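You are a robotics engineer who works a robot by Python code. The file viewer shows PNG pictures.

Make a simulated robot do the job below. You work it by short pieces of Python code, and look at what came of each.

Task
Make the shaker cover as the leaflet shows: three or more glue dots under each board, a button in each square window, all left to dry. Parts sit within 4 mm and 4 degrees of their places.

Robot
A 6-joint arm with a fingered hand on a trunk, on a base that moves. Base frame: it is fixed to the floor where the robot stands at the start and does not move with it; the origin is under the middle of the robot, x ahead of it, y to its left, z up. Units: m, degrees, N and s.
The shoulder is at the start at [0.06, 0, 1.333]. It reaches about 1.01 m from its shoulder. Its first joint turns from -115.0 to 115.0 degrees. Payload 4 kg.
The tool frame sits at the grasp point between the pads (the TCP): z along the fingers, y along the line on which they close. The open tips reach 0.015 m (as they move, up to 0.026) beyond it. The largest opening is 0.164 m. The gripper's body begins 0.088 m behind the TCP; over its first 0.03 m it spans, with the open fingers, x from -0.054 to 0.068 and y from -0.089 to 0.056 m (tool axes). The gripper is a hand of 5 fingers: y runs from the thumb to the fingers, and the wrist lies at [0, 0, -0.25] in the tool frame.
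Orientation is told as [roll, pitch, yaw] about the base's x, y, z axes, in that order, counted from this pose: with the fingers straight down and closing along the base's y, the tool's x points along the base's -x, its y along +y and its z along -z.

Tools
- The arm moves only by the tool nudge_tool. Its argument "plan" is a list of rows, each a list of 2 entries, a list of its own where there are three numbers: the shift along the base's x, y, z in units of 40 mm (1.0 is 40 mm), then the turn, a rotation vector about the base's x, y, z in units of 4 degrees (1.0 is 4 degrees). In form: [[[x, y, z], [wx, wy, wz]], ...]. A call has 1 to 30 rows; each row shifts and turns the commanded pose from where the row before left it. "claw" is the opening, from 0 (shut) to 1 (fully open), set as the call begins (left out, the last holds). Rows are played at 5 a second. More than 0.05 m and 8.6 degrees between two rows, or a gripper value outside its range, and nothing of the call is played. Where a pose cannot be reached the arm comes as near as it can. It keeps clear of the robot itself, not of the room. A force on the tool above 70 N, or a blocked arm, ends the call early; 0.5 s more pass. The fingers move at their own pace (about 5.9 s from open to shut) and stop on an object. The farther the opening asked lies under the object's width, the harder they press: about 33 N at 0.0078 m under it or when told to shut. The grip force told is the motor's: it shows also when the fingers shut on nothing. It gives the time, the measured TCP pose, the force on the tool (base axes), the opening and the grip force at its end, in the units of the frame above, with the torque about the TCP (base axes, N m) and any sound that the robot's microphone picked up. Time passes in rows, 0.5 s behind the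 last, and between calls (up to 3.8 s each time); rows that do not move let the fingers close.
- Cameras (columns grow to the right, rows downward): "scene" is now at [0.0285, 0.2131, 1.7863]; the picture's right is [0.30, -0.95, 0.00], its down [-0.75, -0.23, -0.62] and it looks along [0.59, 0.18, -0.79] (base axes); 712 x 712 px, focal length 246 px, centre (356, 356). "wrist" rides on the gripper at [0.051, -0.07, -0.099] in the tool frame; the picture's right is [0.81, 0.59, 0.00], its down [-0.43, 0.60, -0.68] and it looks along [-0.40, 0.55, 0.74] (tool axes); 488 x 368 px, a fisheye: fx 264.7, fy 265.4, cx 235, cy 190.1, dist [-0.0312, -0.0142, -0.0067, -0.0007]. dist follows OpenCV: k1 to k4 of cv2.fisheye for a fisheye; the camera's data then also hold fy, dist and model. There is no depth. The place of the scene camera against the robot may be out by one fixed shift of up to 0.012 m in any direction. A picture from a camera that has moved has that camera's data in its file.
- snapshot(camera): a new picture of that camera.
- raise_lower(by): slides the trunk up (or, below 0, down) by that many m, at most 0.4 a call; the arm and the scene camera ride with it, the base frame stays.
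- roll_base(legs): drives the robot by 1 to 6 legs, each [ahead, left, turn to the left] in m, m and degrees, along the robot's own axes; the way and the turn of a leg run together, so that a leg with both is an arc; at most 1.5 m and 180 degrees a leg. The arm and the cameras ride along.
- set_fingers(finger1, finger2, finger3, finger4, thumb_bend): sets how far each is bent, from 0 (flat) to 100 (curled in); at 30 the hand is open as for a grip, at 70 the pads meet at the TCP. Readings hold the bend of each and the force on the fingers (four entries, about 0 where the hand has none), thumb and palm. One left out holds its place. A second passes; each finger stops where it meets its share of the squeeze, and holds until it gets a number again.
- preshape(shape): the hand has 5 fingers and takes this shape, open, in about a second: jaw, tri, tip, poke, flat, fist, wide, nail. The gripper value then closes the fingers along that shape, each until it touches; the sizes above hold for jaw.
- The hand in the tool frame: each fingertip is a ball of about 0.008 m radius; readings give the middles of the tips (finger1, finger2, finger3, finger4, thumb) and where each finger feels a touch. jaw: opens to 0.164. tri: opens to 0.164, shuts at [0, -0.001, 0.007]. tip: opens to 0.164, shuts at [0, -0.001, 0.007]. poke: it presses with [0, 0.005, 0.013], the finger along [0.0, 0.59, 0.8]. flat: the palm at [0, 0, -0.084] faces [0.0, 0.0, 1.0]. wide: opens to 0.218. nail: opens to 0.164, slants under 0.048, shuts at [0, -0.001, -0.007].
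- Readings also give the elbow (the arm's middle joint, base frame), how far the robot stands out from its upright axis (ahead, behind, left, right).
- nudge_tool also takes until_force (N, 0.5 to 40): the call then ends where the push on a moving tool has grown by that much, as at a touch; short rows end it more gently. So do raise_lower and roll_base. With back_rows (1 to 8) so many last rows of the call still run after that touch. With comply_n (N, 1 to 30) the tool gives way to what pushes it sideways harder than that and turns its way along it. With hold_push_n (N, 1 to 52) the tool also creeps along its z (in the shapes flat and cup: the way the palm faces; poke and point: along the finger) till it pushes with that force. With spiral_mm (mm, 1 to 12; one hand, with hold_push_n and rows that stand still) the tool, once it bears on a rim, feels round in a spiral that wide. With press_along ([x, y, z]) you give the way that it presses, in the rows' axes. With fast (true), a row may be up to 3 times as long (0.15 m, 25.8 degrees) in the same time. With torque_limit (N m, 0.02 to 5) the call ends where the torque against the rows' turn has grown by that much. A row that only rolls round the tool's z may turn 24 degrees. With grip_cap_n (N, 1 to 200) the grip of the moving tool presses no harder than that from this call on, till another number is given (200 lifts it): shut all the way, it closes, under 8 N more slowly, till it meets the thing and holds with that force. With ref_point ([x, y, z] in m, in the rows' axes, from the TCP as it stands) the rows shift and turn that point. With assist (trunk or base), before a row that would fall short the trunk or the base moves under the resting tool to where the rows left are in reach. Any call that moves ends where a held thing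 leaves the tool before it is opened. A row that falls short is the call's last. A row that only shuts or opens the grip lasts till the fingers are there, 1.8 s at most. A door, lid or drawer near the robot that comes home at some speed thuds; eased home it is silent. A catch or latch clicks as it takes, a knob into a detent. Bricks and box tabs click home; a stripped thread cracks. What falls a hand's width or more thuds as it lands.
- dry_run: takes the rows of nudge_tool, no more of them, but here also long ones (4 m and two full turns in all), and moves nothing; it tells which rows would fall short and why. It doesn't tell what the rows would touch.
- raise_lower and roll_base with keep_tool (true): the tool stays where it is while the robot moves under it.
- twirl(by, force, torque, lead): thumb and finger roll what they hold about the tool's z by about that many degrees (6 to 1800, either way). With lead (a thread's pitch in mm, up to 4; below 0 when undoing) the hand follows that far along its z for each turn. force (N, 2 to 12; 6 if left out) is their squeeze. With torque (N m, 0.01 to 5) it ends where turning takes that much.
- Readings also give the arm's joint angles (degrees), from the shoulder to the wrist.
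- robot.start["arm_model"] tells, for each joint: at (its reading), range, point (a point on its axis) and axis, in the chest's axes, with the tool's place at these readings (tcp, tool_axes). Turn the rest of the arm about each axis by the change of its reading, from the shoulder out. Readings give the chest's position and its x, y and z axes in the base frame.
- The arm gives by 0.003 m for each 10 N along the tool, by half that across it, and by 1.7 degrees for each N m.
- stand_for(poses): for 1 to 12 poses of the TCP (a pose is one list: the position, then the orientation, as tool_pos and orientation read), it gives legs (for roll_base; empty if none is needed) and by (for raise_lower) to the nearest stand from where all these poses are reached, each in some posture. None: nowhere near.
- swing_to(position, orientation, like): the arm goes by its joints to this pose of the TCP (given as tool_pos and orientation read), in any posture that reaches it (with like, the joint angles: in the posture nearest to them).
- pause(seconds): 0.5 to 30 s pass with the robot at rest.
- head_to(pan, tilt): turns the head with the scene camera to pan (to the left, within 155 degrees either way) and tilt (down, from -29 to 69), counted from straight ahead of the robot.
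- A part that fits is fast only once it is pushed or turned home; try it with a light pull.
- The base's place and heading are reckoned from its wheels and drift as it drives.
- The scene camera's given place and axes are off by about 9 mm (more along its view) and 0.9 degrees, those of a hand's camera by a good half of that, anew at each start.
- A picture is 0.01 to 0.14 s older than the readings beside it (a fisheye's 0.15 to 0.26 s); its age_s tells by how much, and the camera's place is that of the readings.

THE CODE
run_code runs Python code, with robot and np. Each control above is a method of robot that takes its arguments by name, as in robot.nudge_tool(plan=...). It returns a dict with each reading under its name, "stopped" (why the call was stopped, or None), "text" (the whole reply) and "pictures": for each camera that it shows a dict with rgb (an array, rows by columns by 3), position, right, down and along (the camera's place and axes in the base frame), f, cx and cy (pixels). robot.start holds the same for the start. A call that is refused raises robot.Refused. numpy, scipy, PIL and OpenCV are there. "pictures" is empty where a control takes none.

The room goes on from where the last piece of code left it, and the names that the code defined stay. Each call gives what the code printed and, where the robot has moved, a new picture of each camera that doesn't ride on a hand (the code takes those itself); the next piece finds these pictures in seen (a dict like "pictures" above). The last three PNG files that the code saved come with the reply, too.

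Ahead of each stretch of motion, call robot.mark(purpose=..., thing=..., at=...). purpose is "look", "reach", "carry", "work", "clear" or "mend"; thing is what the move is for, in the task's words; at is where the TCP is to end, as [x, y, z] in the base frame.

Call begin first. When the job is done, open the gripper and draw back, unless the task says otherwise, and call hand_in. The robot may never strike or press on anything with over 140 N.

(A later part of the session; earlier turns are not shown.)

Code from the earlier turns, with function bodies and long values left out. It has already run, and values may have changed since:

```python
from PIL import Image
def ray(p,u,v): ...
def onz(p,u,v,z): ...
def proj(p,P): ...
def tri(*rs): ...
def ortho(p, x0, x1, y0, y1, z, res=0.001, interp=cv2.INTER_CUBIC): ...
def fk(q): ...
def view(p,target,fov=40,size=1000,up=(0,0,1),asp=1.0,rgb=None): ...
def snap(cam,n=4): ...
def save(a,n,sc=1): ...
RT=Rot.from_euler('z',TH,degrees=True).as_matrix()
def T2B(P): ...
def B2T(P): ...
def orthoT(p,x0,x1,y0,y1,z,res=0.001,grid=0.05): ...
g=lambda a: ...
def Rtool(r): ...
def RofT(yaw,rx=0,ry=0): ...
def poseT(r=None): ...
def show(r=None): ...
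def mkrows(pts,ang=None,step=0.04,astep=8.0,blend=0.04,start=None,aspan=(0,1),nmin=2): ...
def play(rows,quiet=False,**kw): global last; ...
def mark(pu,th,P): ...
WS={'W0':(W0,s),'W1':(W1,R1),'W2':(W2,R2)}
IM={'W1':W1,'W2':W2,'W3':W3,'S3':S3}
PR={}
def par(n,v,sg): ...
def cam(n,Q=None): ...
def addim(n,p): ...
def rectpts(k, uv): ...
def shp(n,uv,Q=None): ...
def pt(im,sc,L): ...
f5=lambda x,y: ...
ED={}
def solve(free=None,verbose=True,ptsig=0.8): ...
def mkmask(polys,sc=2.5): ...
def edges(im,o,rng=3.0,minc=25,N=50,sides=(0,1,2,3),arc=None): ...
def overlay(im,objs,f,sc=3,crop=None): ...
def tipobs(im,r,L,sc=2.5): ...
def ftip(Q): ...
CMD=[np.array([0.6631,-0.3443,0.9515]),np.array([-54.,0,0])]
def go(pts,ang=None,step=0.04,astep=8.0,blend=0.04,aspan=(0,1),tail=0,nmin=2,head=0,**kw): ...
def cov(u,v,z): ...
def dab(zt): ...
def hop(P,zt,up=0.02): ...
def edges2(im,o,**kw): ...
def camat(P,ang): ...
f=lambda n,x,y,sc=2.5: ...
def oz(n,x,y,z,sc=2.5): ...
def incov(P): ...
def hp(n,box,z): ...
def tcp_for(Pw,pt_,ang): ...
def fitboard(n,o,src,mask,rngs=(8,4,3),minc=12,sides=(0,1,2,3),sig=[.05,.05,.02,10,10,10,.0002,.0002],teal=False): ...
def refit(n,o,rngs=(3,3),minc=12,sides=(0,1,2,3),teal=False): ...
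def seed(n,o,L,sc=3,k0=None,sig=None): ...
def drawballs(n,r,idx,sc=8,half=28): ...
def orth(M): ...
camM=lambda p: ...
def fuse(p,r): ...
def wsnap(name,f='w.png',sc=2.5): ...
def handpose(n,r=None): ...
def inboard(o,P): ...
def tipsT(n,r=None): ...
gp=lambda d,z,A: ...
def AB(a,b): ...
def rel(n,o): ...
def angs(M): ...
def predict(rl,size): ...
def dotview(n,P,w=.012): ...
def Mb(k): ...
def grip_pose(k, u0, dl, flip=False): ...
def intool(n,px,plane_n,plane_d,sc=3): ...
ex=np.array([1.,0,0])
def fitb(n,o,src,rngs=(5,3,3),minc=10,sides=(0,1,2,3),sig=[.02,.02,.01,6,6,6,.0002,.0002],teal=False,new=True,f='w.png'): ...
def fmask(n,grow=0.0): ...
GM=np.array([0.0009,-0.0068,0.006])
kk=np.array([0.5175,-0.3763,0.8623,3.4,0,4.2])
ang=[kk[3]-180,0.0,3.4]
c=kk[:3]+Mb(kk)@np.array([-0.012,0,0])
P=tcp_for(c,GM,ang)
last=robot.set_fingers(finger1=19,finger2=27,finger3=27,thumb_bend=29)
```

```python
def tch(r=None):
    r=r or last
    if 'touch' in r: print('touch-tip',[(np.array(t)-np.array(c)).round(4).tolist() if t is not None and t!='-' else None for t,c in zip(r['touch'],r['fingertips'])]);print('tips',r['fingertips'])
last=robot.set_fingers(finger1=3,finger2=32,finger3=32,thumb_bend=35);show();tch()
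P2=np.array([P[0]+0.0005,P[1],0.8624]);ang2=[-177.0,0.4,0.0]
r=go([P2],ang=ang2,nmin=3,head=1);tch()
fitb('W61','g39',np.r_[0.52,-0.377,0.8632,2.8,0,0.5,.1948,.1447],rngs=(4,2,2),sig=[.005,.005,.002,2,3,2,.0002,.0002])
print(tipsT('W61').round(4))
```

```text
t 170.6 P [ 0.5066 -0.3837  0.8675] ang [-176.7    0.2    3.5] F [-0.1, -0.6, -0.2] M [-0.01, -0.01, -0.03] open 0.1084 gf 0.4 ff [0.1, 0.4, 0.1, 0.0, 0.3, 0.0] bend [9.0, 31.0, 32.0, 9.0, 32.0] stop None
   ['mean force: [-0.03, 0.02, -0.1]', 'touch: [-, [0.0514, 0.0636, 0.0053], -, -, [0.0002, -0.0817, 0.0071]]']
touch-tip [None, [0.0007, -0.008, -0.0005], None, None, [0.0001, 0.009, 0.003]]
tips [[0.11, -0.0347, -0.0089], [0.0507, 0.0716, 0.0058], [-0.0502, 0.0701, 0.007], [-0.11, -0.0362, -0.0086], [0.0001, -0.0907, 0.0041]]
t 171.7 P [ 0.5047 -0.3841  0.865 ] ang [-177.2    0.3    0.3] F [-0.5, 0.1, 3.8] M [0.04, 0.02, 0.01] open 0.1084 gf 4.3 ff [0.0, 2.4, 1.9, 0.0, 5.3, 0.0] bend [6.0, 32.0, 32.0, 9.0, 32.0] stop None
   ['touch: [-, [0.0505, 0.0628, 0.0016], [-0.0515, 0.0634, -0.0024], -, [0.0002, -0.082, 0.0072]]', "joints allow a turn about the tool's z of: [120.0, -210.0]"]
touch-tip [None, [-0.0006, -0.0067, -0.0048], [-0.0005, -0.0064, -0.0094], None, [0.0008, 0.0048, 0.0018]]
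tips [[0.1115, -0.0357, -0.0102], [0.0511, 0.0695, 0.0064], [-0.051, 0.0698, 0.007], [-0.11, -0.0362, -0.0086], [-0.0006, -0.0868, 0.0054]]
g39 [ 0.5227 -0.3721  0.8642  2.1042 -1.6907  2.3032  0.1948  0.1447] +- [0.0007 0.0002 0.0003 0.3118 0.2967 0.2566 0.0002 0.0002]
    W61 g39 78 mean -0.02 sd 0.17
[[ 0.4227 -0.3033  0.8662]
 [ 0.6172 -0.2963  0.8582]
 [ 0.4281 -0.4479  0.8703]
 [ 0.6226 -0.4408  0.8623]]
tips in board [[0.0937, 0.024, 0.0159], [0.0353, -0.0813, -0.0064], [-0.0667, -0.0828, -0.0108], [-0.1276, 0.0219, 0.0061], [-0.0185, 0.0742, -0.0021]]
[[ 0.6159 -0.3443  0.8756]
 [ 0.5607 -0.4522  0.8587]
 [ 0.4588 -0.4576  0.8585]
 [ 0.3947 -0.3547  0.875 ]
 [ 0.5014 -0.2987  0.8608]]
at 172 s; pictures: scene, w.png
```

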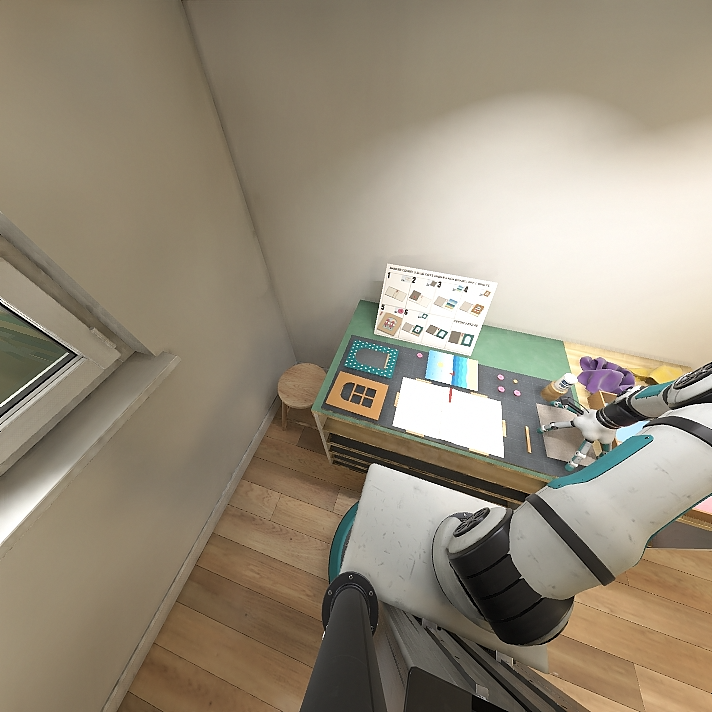

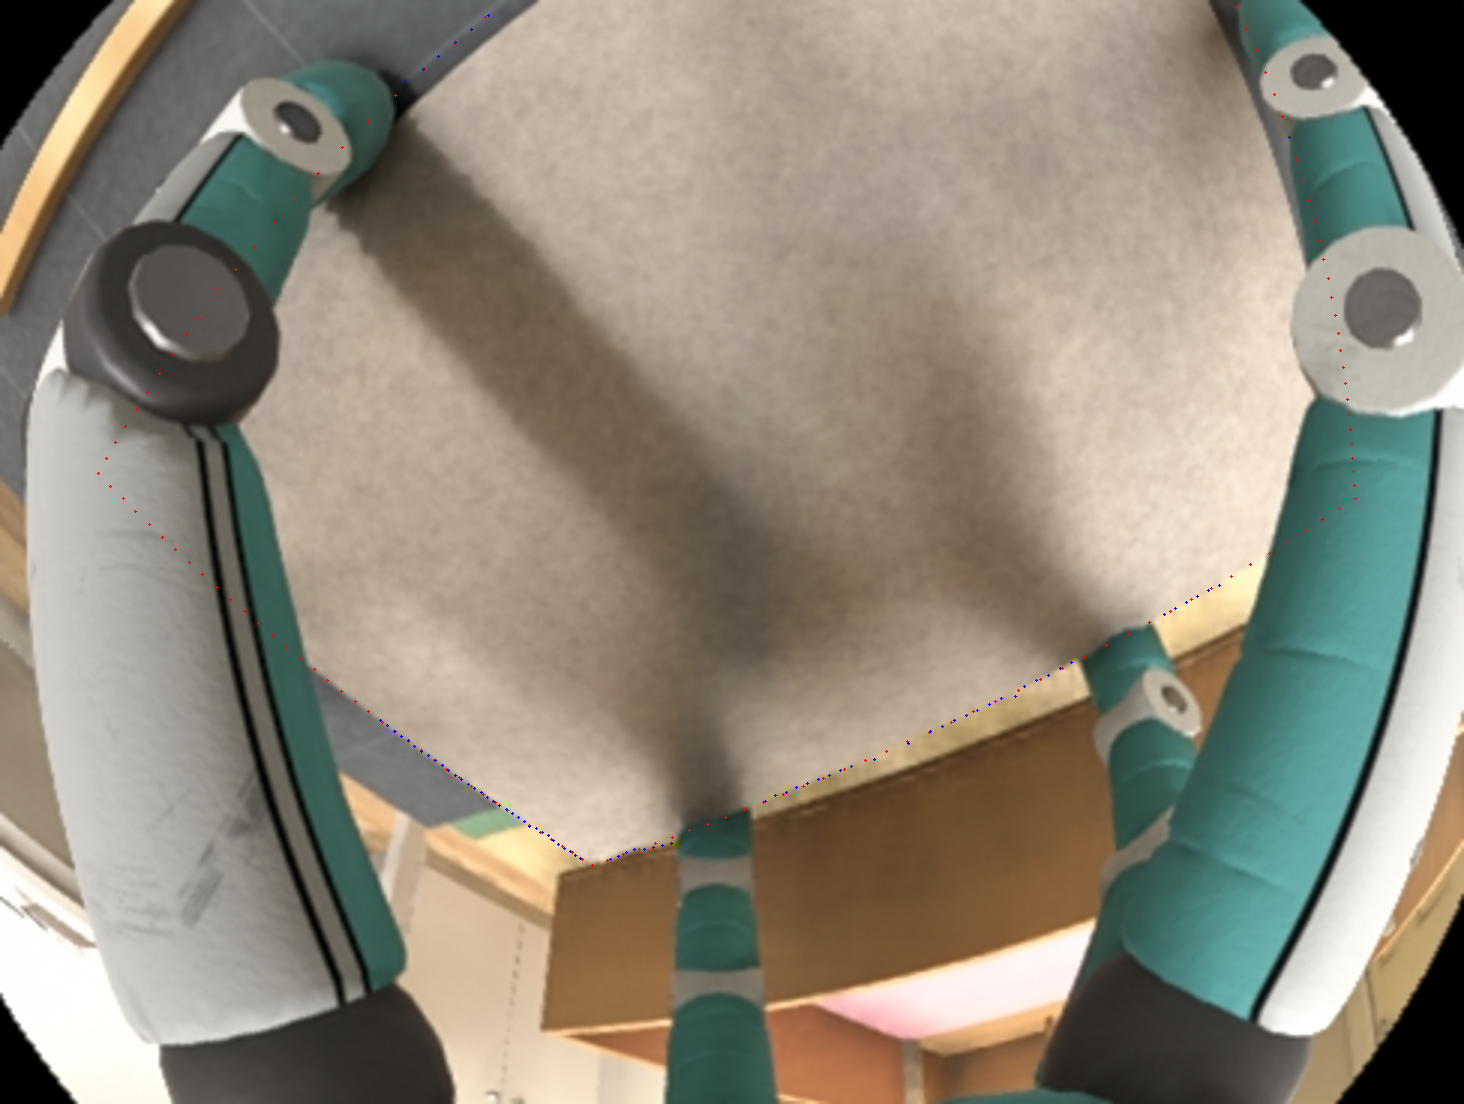

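```python
par('g39',np.r_[0.52,-0.377,0.8632,2.8,0,0.5,.1948,.1447],[.005,.005,.002,2,3,2,.0002,.0002])
seed('W61','g39',[(1,(535,2)),(1,(470,52)),(1,(418,102)),(2,(325,680)),(2,(560,848)),(3,(640,848)),(3,(900,745)),(3,(1250,563)),(0,(1213,5)),(0,(1255,100)),(0,(1285,185))])
fitb('W61','g39',PR['g39'],rngs=(2,2),new=False,sig=[.005,.005,.002,2,3,2,.0002,.0002])
```

```text
seed [ 0.5196 -0.3746  0.8625  2.2268 -1.8542  2.3337  0.1948  0.1447] [-0.2 -1.   1.4  0.3 -0.7 -0.4  0.2 -0.4  0.1 -0.1  0.3]
g39 [ 0.5189 -0.3746  0.8621  2.6133 -2.1099  1.8896  0.1948  0.1447] +- [0.0003 0.0002 0.0002 0.2124 0.2426 0.1891 0.0002 0.0002]
    W61 g39 97 mean 0.01 sd 0.14
[[ 0.4183 -0.3068  0.863 ]
 [ 0.6128 -0.298   0.8562]
 [ 0.425  -0.4512  0.8681]
 [ 0.6195 -0.4425  0.8613]]
tips in board [[0.0978, 0.0253, 0.0178], [0.0384, -0.0793, -0.0049], [-0.0637, -0.0799, -0.0087], [-0.1236, 0.0252, 0.0095], [-0.014, 0.0767, 0.0009]]
at 172 s; pictures: w.png
```

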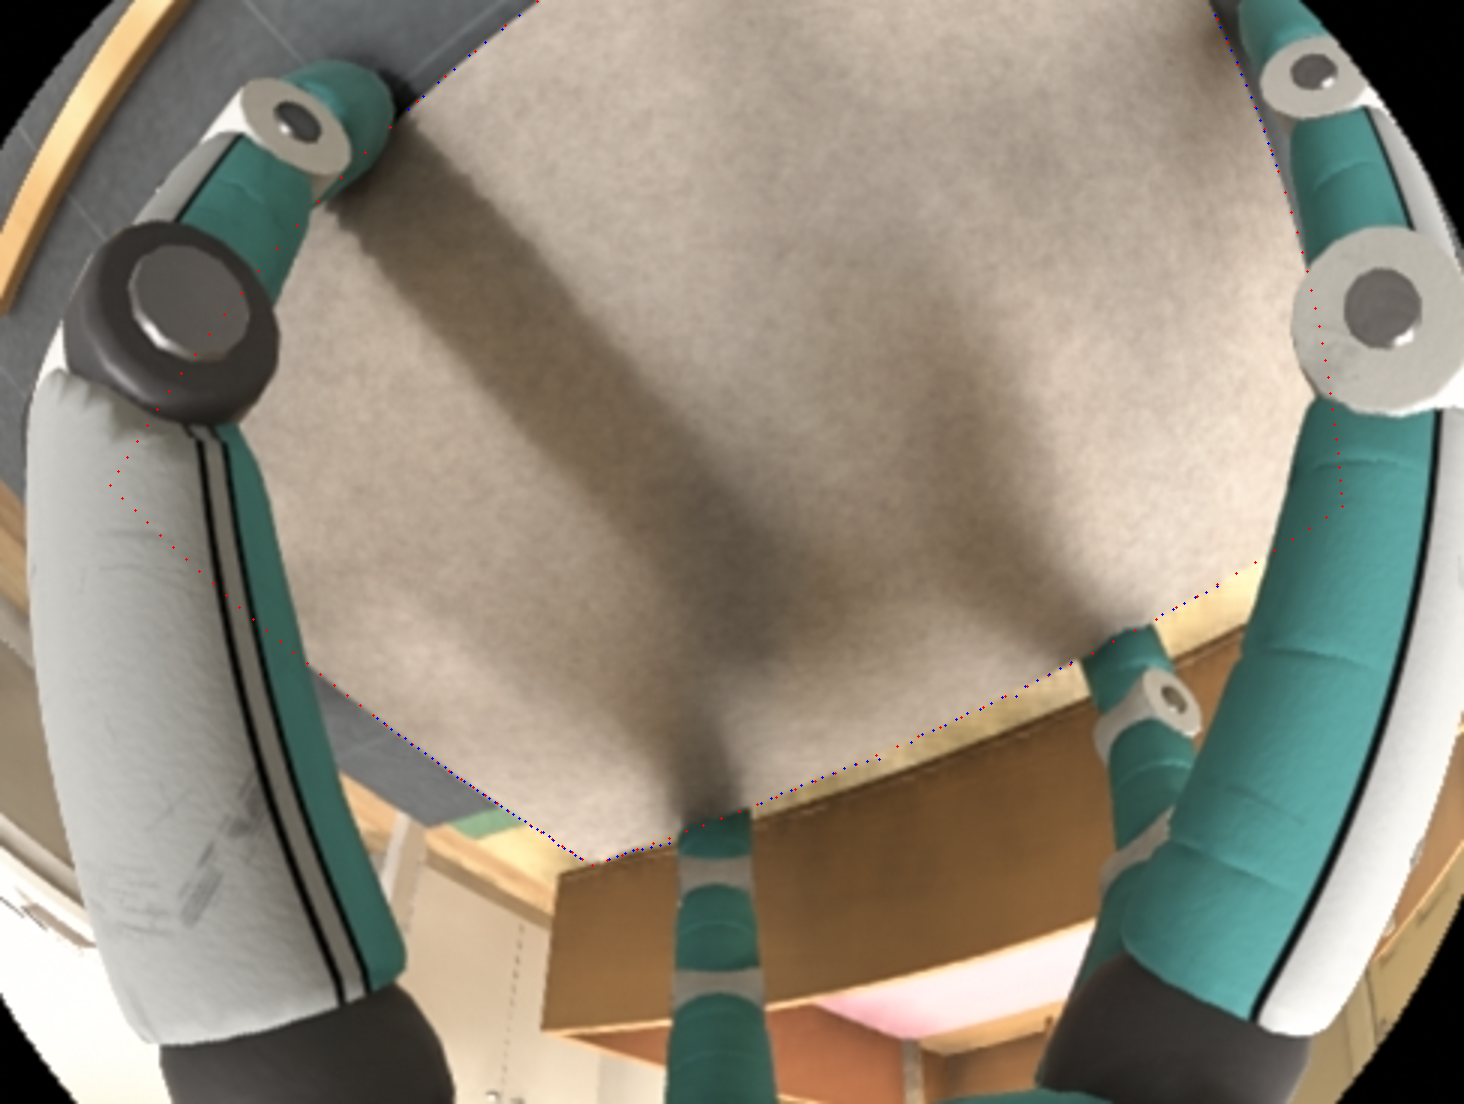

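```python
P3=np.array([P2[0]-0.028,P2[1]-0.003,0.8650]);ang3=[-177.2,0.2,2.3]
mark('mend','grey board',P3)
r=go([P3],ang=ang3,step=0.01);tch()
if r['stopped']: CMD[:]=list(poseT())
else:
    last=robot.set_fingers(finger1=17,finger2=30.3,finger3=30.3,thumb_bend=29.3);show();tch()
fitb('W62','g40',np.r_[0.491,-0.378,0.8648,2.6,0,5.5,.1948,.1447],rngs=(4,2,2),sig=[.005,.005,.002,2,3,2,.0002,.0002])
print(tipsT('W62').round(4))
```

```text
t 173.0 P [ 0.4792 -0.3878  0.8654] ang [-177.1   -0.     2. ] F [0.4, -1.3, 2.3] M [0.16, 0.07, -0.01] open 0.107 gf 2.2 ff [0.0, 1.5, 1.2, 0.0, 2.4, 0.1] bend [6.0, 33.0, 32.0, 9.0, 33.0] stop None
   ['touch: [-, [0.0487, 0.0624, -0.0027], [-0.0498, 0.0615, -0.0001], -, [0.0004, -0.0827, 0.012]]', "joints allow a turn about the tool's z of: [120.0, -220.0]"]
touch-tip [None, [0.0009, -0.0069, -0.0108], [-0.0001, -0.0063, -0.0077], None, [0.0009, 0.0014, 0.006]]
tips [[0.1115, -0.0357, -0.0102], [0.0478, 0.0693, 0.0081], [-0.0497, 0.0678, 0.0076], [-0.11, -0.0362, -0.0086], [-0.0005, -0.0841, 0.006]]
t 173.9 P [ 0.4783 -0.3887  0.8669] ang [-177.     0.4    2. ] F [0.2, -0.7, 4.8] M [0.18, 0.06, -0.03] open 0.0998 gf 3.6 ff [0.0, 1.6, 1.3, 0.0, 3.8, 0.0] bend [15.0, 32.0, 32.0, 9.0, 32.0] stop None
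   ['mean force: [0.49, -0.53, 3.58]', 'touch: [-, [0.0483, 0.062, -0.0026], [-0.0477, 0.0614, 0.0016], -, [0.0001, -0.0827, 0.0142]]']
touch-tip [None, [-0.0013, -0.0085, -0.0099], [0.0024, -0.007, -0.0063], None, [0.0011, 0.002, 0.0065]]
tips [[0.1024, -0.0334, -0.0045], [0.0496, 0.0705, 0.0073], [-0.0501, 0.0684, 0.0079], [-0.11, -0.0362, -0.0086], [-0.001, -0.0847, 0.0077]]
g40 [ 0.4886 -0.3799  0.8684  1.9273 -0.9821  0.1349  0.1948  0.1447] +- [0.0022 0.0003 0.0009 0.7707 0.8409 0.5768 0.0002 0.0002]
    W62 g40 59 mean 0.06 sd 0.19
[[ 0.3889 -0.3109  0.8675]
 [ 0.5835 -0.3043  0.8669]
 [ 0.3937 -0.4555  0.87  ]
 [ 0.5884 -0.449   0.8694]]
tips in board [[0.0921, 0.0256, 0.0019], [0.0408, -0.079, -0.0109], [-0.0589, -0.0787, -0.0083], [-0.1201, 0.0243, 0.0128], [-0.0125, 0.0752, -0.0057]]
[[ 0.5798 -0.3512  0.8697]
 [ 0.5321 -0.4576  0.8588]
 [ 0.4324 -0.4607  0.8617]
 [ 0.3678 -0.3595  0.8811]
 [ 0.4736 -0.3053  0.8615]]
at 174 s; pictures: scene, w.png
```

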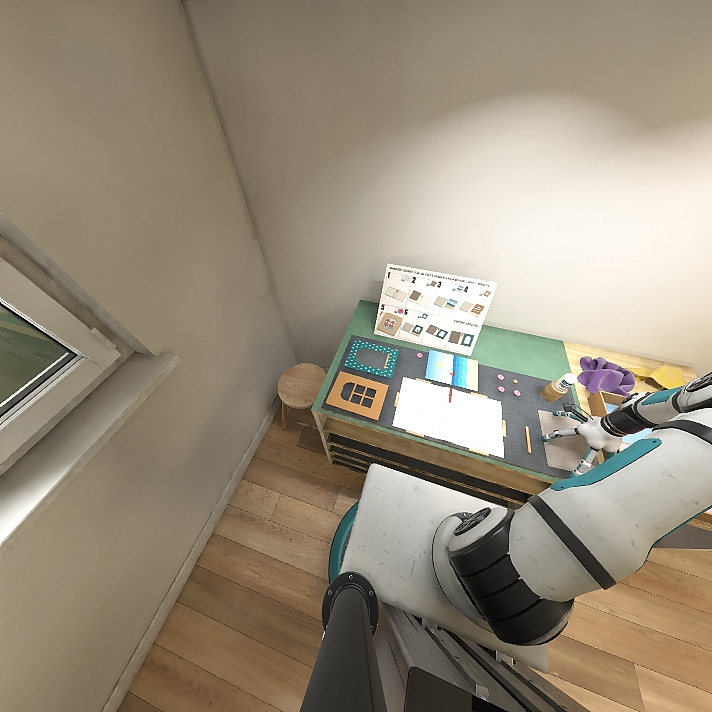

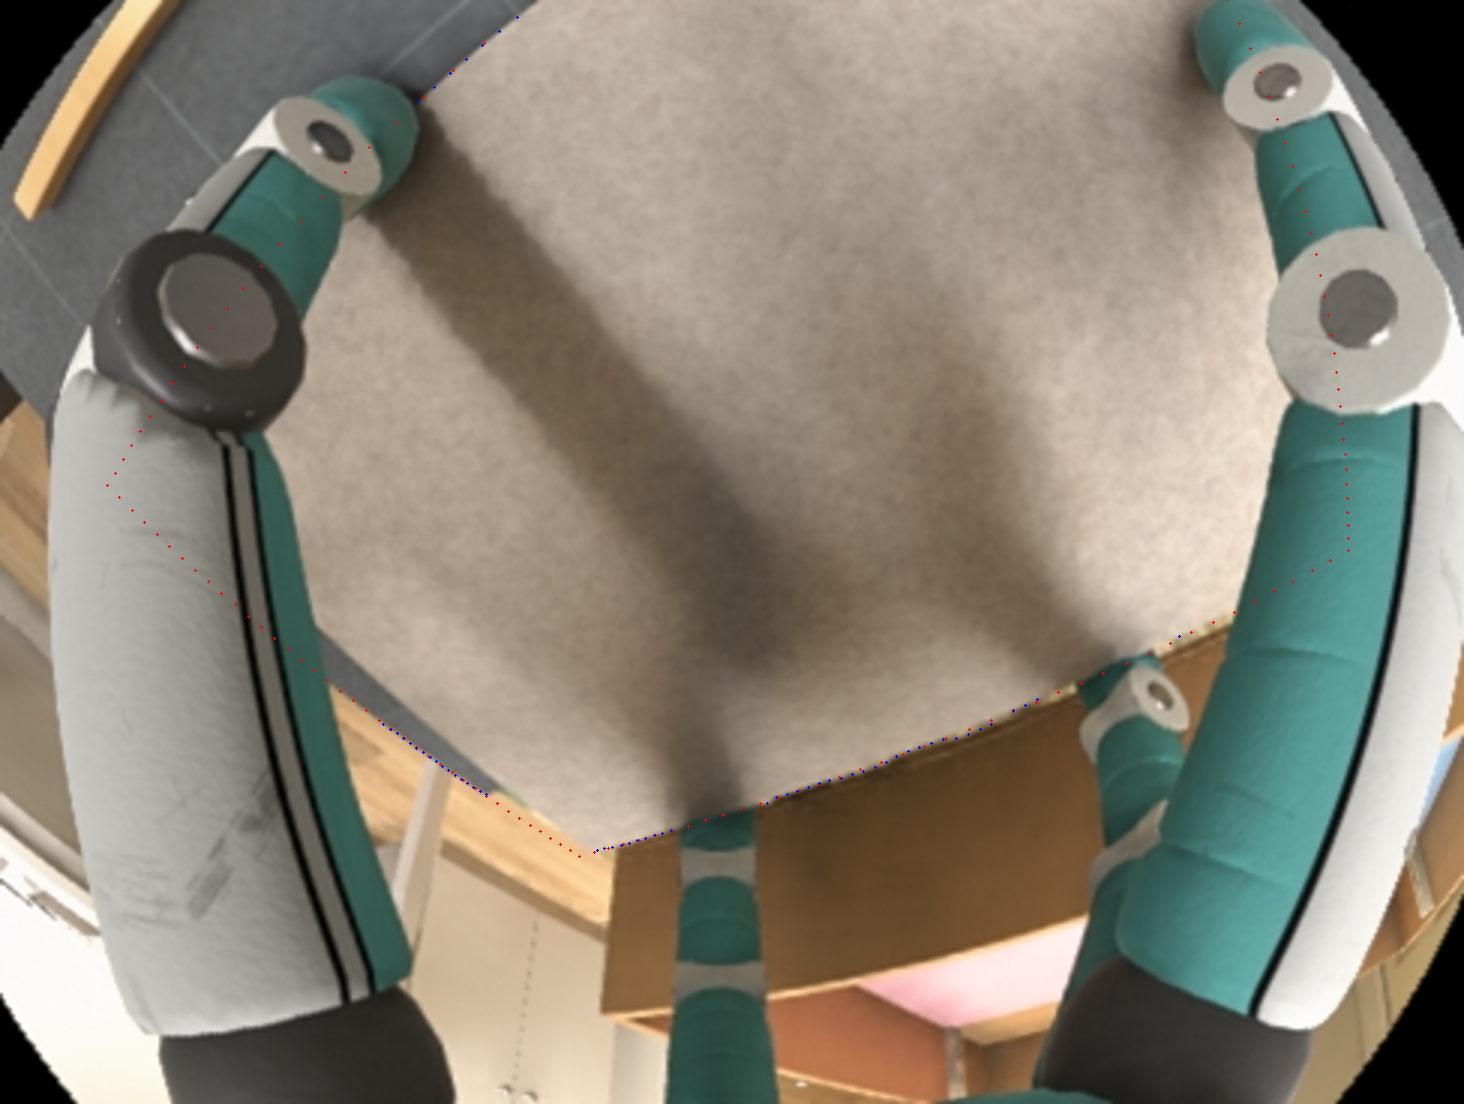

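```python
par('g40',np.r_[0.491,-0.378,0.8625,2.6,-5,0,.1948,.1447],[.005,.005,.002,2,3,2,.0002,.0002])
seed('W62','g40',[(1,(533,2)),(1,(470,56)),(1,(422,102)),(2,(325,637)),(2,(480,775)),(3,(620,846)),(3,(860,768)),(3,(1220,616))])
fitb('W62','g40',PR['g40'],rngs=(2,2),new=False,sig=[.005,.005,.002,2,3,2,.0002,.0002])
def crop(n,x0,y0,x1,y1,sc=8): return np.array(Image.fromarray(IM[n]['rgb'][y0:y1,x0:x1]).resize(((x1-x0)*sc,(y1-y0)*sc),Image.LANCZOS))
save(np.vstack([np.hstack([crop(n,70,0,160,90,6) for n in L]) for L in (['W40','W57','W60'],['W39','W61','W62'])]),'m.png')
```

```text
seed [ 0.4878 -0.3778  0.862   3.6046 -7.2855 -1.1914  0.1948  0.1447] [-0.5 -0.1  0.7  0.2 -0.3  0.2 -0.5  0.2]
g40 [ 0.4901 -0.3778  0.8629  3.2443 -6.8687 -1.2964  0.1948  0.1447] +- [0.0022 0.0002 0.0006 0.798  0.6176 0.7179 0.0002 0.0002]
    W62 g40 77 mean 0.05 sd 0.32
[[ 0.3889 -0.3117  0.8526]
 [ 0.5834 -0.3005  0.8557]
 [ 0.3969 -0.4551  0.8701]
 [ 0.5913 -0.4439  0.8732]]
tips in board [[0.0912, 0.0205, 0.0079], [0.0372, -0.081, -0.0145], [-0.0624, -0.0789, -0.0098], [-0.1207, 0.0227, 0.0231], [-0.0124, 0.0729, 0.0077]]
at 174 s; pictures: w.png, m.png
```

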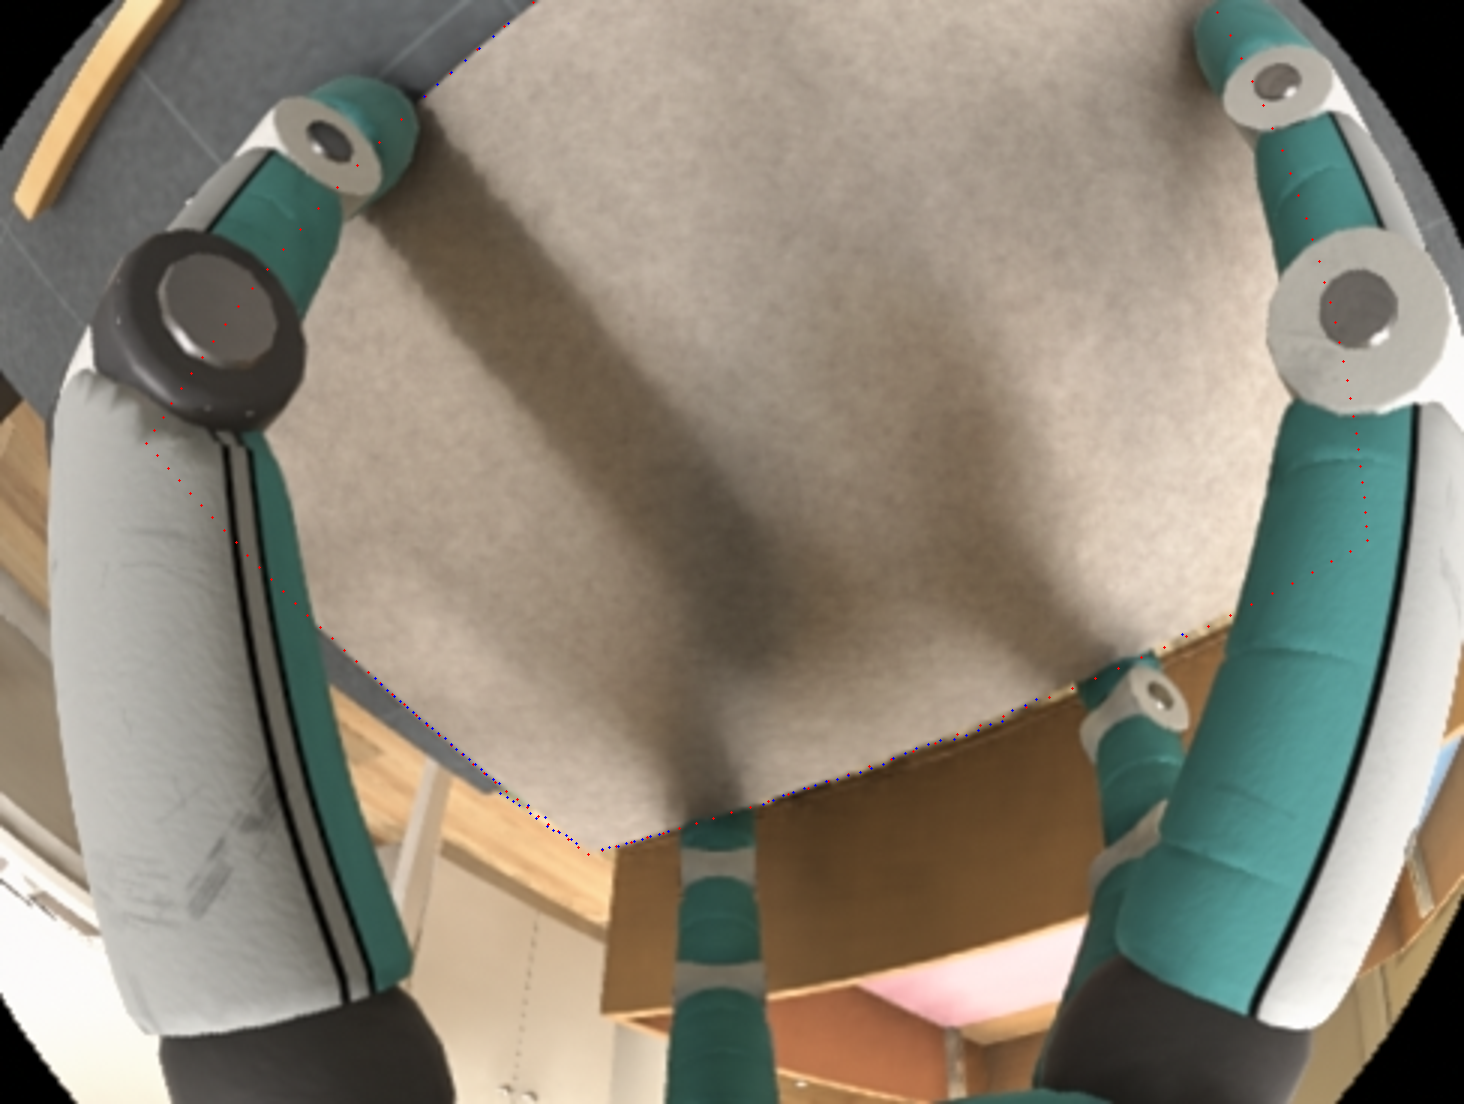

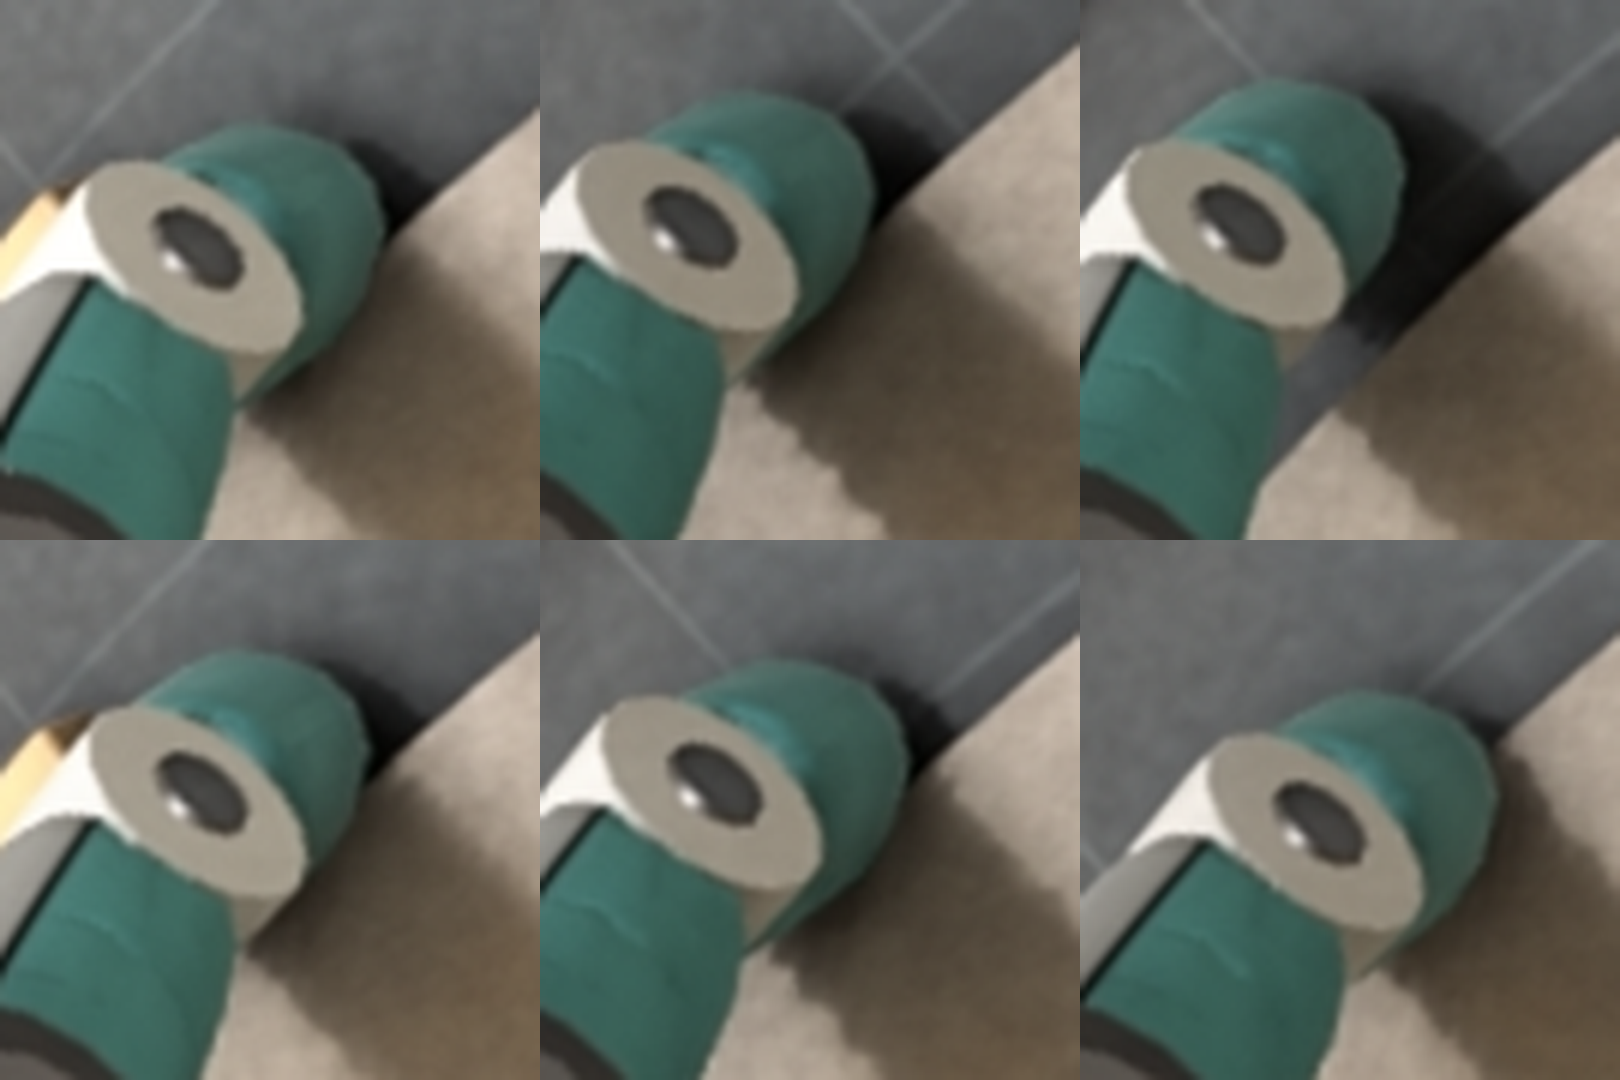

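```python
r=go([[0.477,-0.3848,0.8685]],ang=[-177.2,0.8,2.6],nmin=2,tail=3);tch()
if r['stopped']: CMD[:]=list(poseT())
fitb('W63','g41',np.r_[0.491,-0.378,0.8648,2.8,0,5.0,.1948,.1447],rngs=(4,2,2),sig=[.005,.005,.002,2,3,2,.0002,.0002])
print(tipsT('W63').round(4))
```

```text
t 174.8 P [ 0.4769 -0.3859  0.8694] ang [-177.1    0.7    2.6] F [0.7, 0.2, 0.7] M [0.0, 0.01, 0.01] open 0.1003 gf 0.0 ff [0.0, 0.0, 0.0, 0.1, 0.0, 0.0] bend [18.0, 29.0, 29.0, 9.0, 31.0] stop stopped in row 4: the held thing left the tool; the commanded pose is now the measured one
   ['mean force: [0.05, -0.22, -0.18]', "joints allow a turn about the tool's z of: [120.0, -220.0]", 'stopped in row 4: the held thing left the tool; the commanded pose is now the measured one']
g41 [ 0.4914 -0.3792  0.865   1.8773 -0.195   3.4156  0.1948  0.1447] +- [0.003  0.0028 0.0016 1.2802 0.9818 0.9741 0.0002 0.0002]
    W63 g41 52 mean -0.03 sd 0.32
[[ 0.3918 -0.3101  0.8707]
 [ 0.5862 -0.3037  0.8591]
 [ 0.3966 -0.4547  0.8709]
 [ 0.5909 -0.4484  0.8593]]
tips in board [[0.0855, 0.0268, 0.0082], [0.0401, -0.0805, -0.0016], [-0.0657, -0.083, -0.0032], [-0.1248, 0.0269, 0.0122], [-0.0158, 0.082, 0.0009]]
[[ 0.5763 -0.3496  0.868 ]
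 [ 0.5339 -0.4584  0.8612]
 [ 0.4284 -0.4643  0.8659]
 [ 0.3667 -0.3564  0.8846]
 [ 0.473  -0.2978  0.8667]]
at 175 s; pictures: scene, w.png
```

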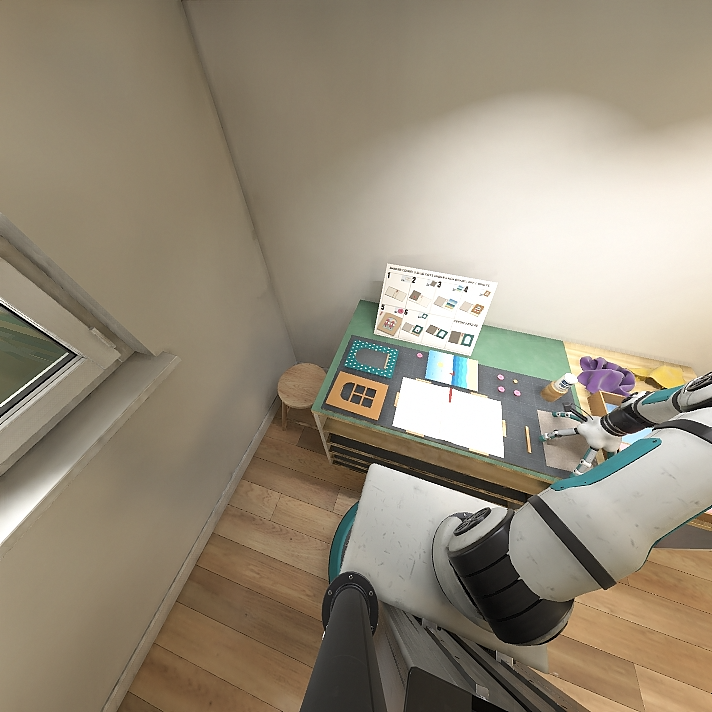

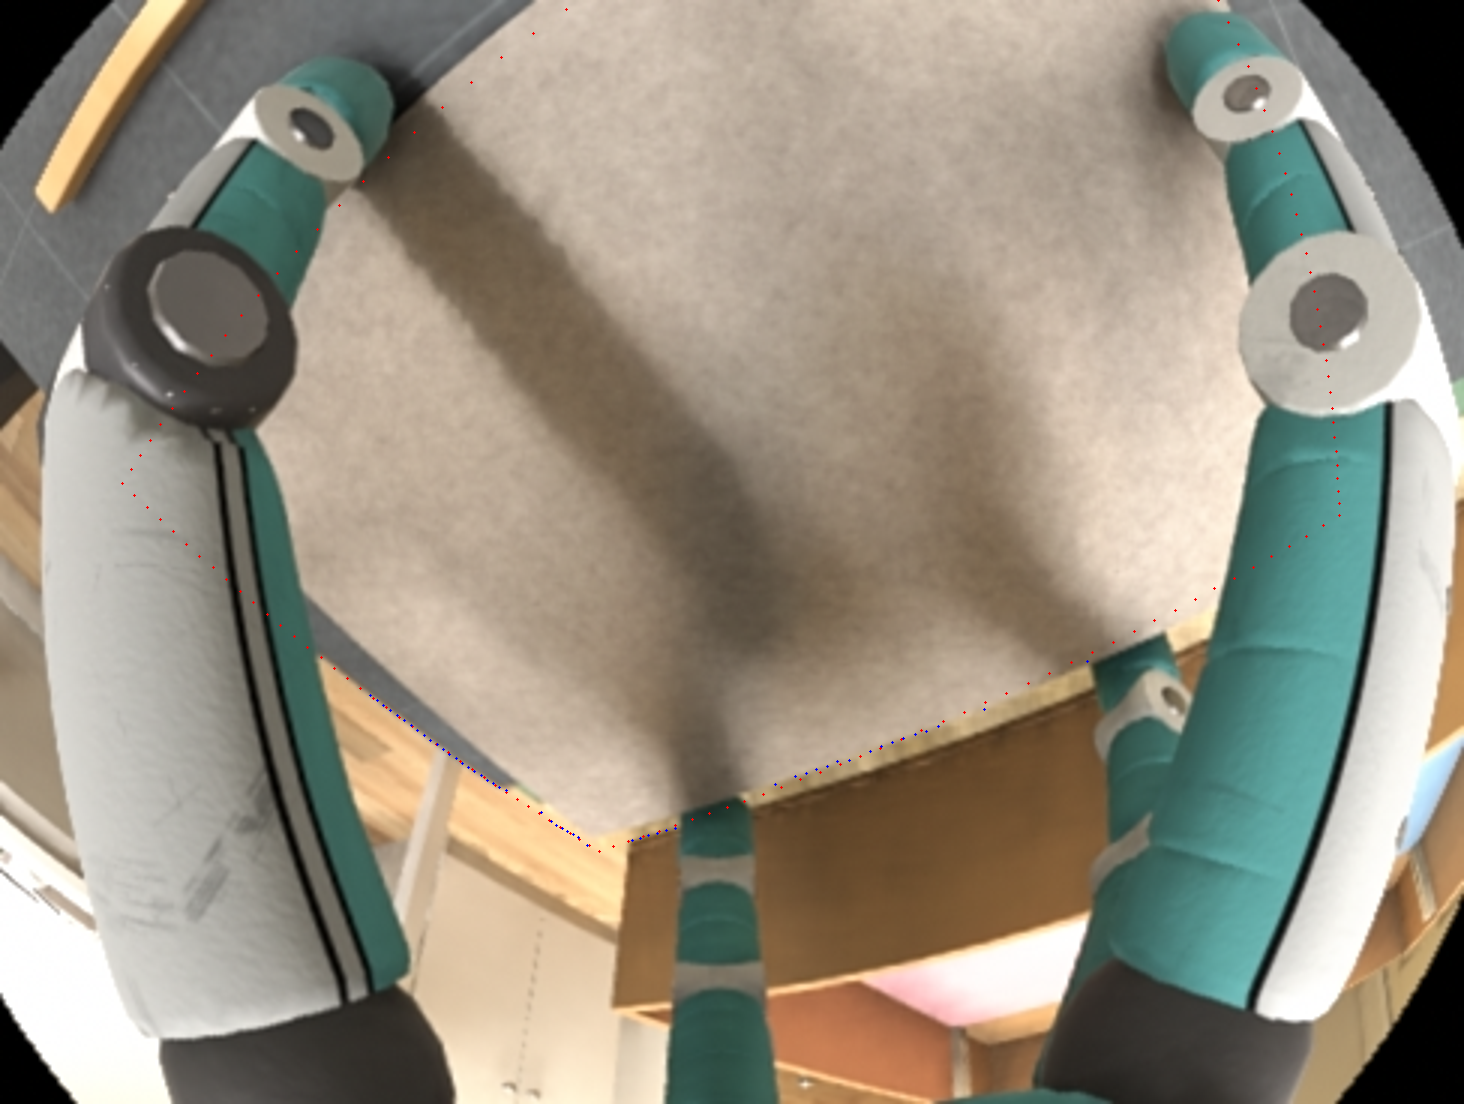

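```python
ED.pop(('W63','g41'))
fitb('W64','g41',np.r_[0.491,-0.378,0.8624,3.0,-5.7,0,.1948,.1447],rngs=(3,2,2),sig=[.005,.005,.002,2,2,1,.0002,.0002])
print(tipsT('W64').round(4));print(last['fingertips'])
```

```text
g41 [ 0.4908 -0.3819  0.8631  1.7778 -4.9896 -0.71    0.1948  0.1447] +- [0.0022 0.0004 0.0007 0.8499 0.6464 0.6877 0.0002 0.0002]
    W64 g41 79 mean 0.00 sd 0.10
[[ 0.3912 -0.3129  0.8559]
 [ 0.5859 -0.3068  0.8578]
 [ 0.3957 -0.457   0.8685]
 [ 0.5904 -0.4509  0.8704]]
tips in board [[0.0865, 0.0291, 0.0066], [0.0407, -0.0774, -0.0091], [-0.065, -0.0804, -0.0036], [-0.123, 0.0273, 0.0251], [-0.0151, 0.084, 0.0111]]
[[ 0.5763 -0.3496  0.868 ]
 [ 0.5339 -0.4584  0.8612]
 [ 0.4284 -0.4643  0.8659]
 [ 0.3667 -0.3564  0.8846]
 [ 0.473  -0.2978  0.8667]]
[[0.1002, -0.0324, -0.0017], [0.0528, 0.0743, 0.0059], [-0.053, 0.0749, 0.006], [-0.11, -0.0362, -0.0086], [-0.0002, -0.0892, 0.005]]
at 175 s; pictures: w.png
```

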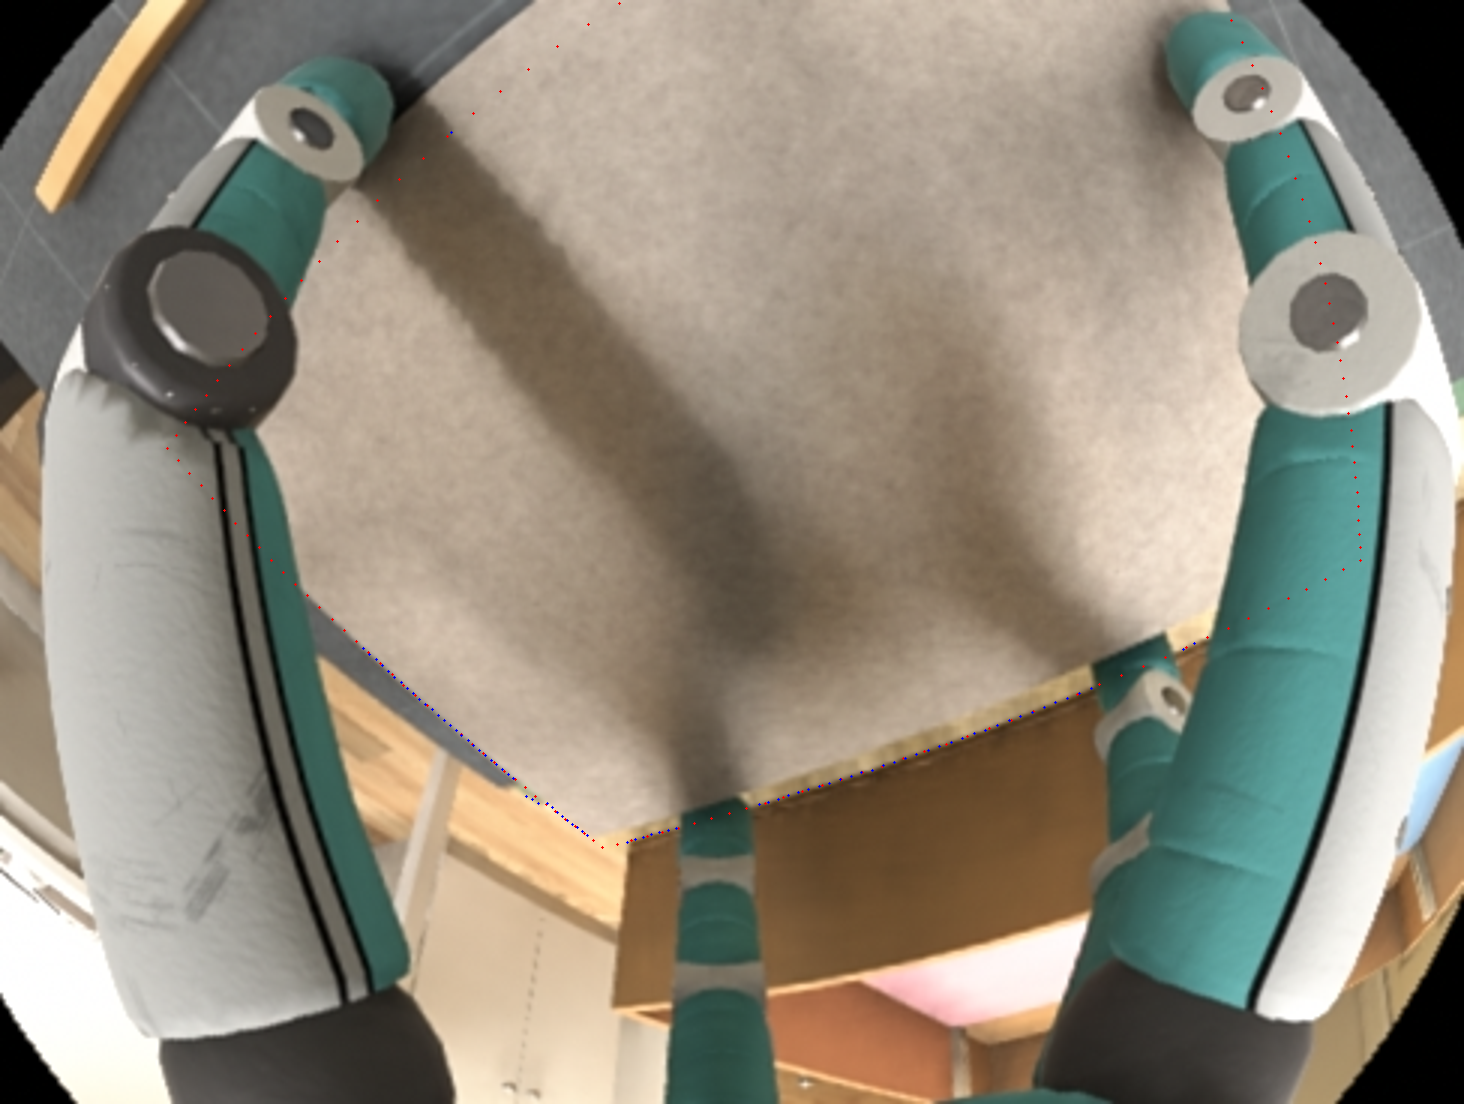

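```python
def sfit(n,o,k0,L,sig=[.005,.005,.002,2,3,2,.0002,.0002],**kw):
    par(o,np.array(k0,float),sig);seed(n,o,L);fitb(n,o,PR[o],rngs=(1.5,1.5),new=False,sig=sig,**kw)
sfit('W64','g41',[0.491,-0.376,0.8624,3.0,-5.5,0,.1948,.1447],[(1,(532,2)),(1,(470,53)),(1,(430,90)),(2,(318,607)),(2,(480,752)),(2,(540,798)),(3,(610,832)),(3,(860,755)),(3,(1080,668)),(3,(1205,613)),(0,(1228,4))])
```

```text
seed [ 0.4917 -0.3747  0.8632  2.286  -4.998  -0.4347  0.1948  0.1447] [-0.5 -0.1  0.7  0.2 -0.8  0.3 -0.4  0.6 -0.6  0.2  0.1]
g41 [ 0.4921 -0.3745  0.8629  2.2614 -5.2589 -0.2826  0.1948  0.1447] +- [0.0017 0.0002 0.0005 0.6407 0.5385 0.5653 0.0002 0.0002]
    W64 g41 80 mean -0.00 sd 0.14
[[ 0.3919 -0.3064  0.8562]
 [ 0.5865 -0.2987  0.8564]
 [ 0.3976 -0.4503  0.8694]
 [ 0.5922 -0.4426  0.8697]]
tips in board [[0.0852, 0.021, 0.0069], [0.0385, -0.085, -0.0097], [-0.0672, -0.0871, -0.005], [-0.1245, 0.021, 0.0239], [-0.016, 0.0767, 0.0109]]
at 175 s; pictures: w.png
```

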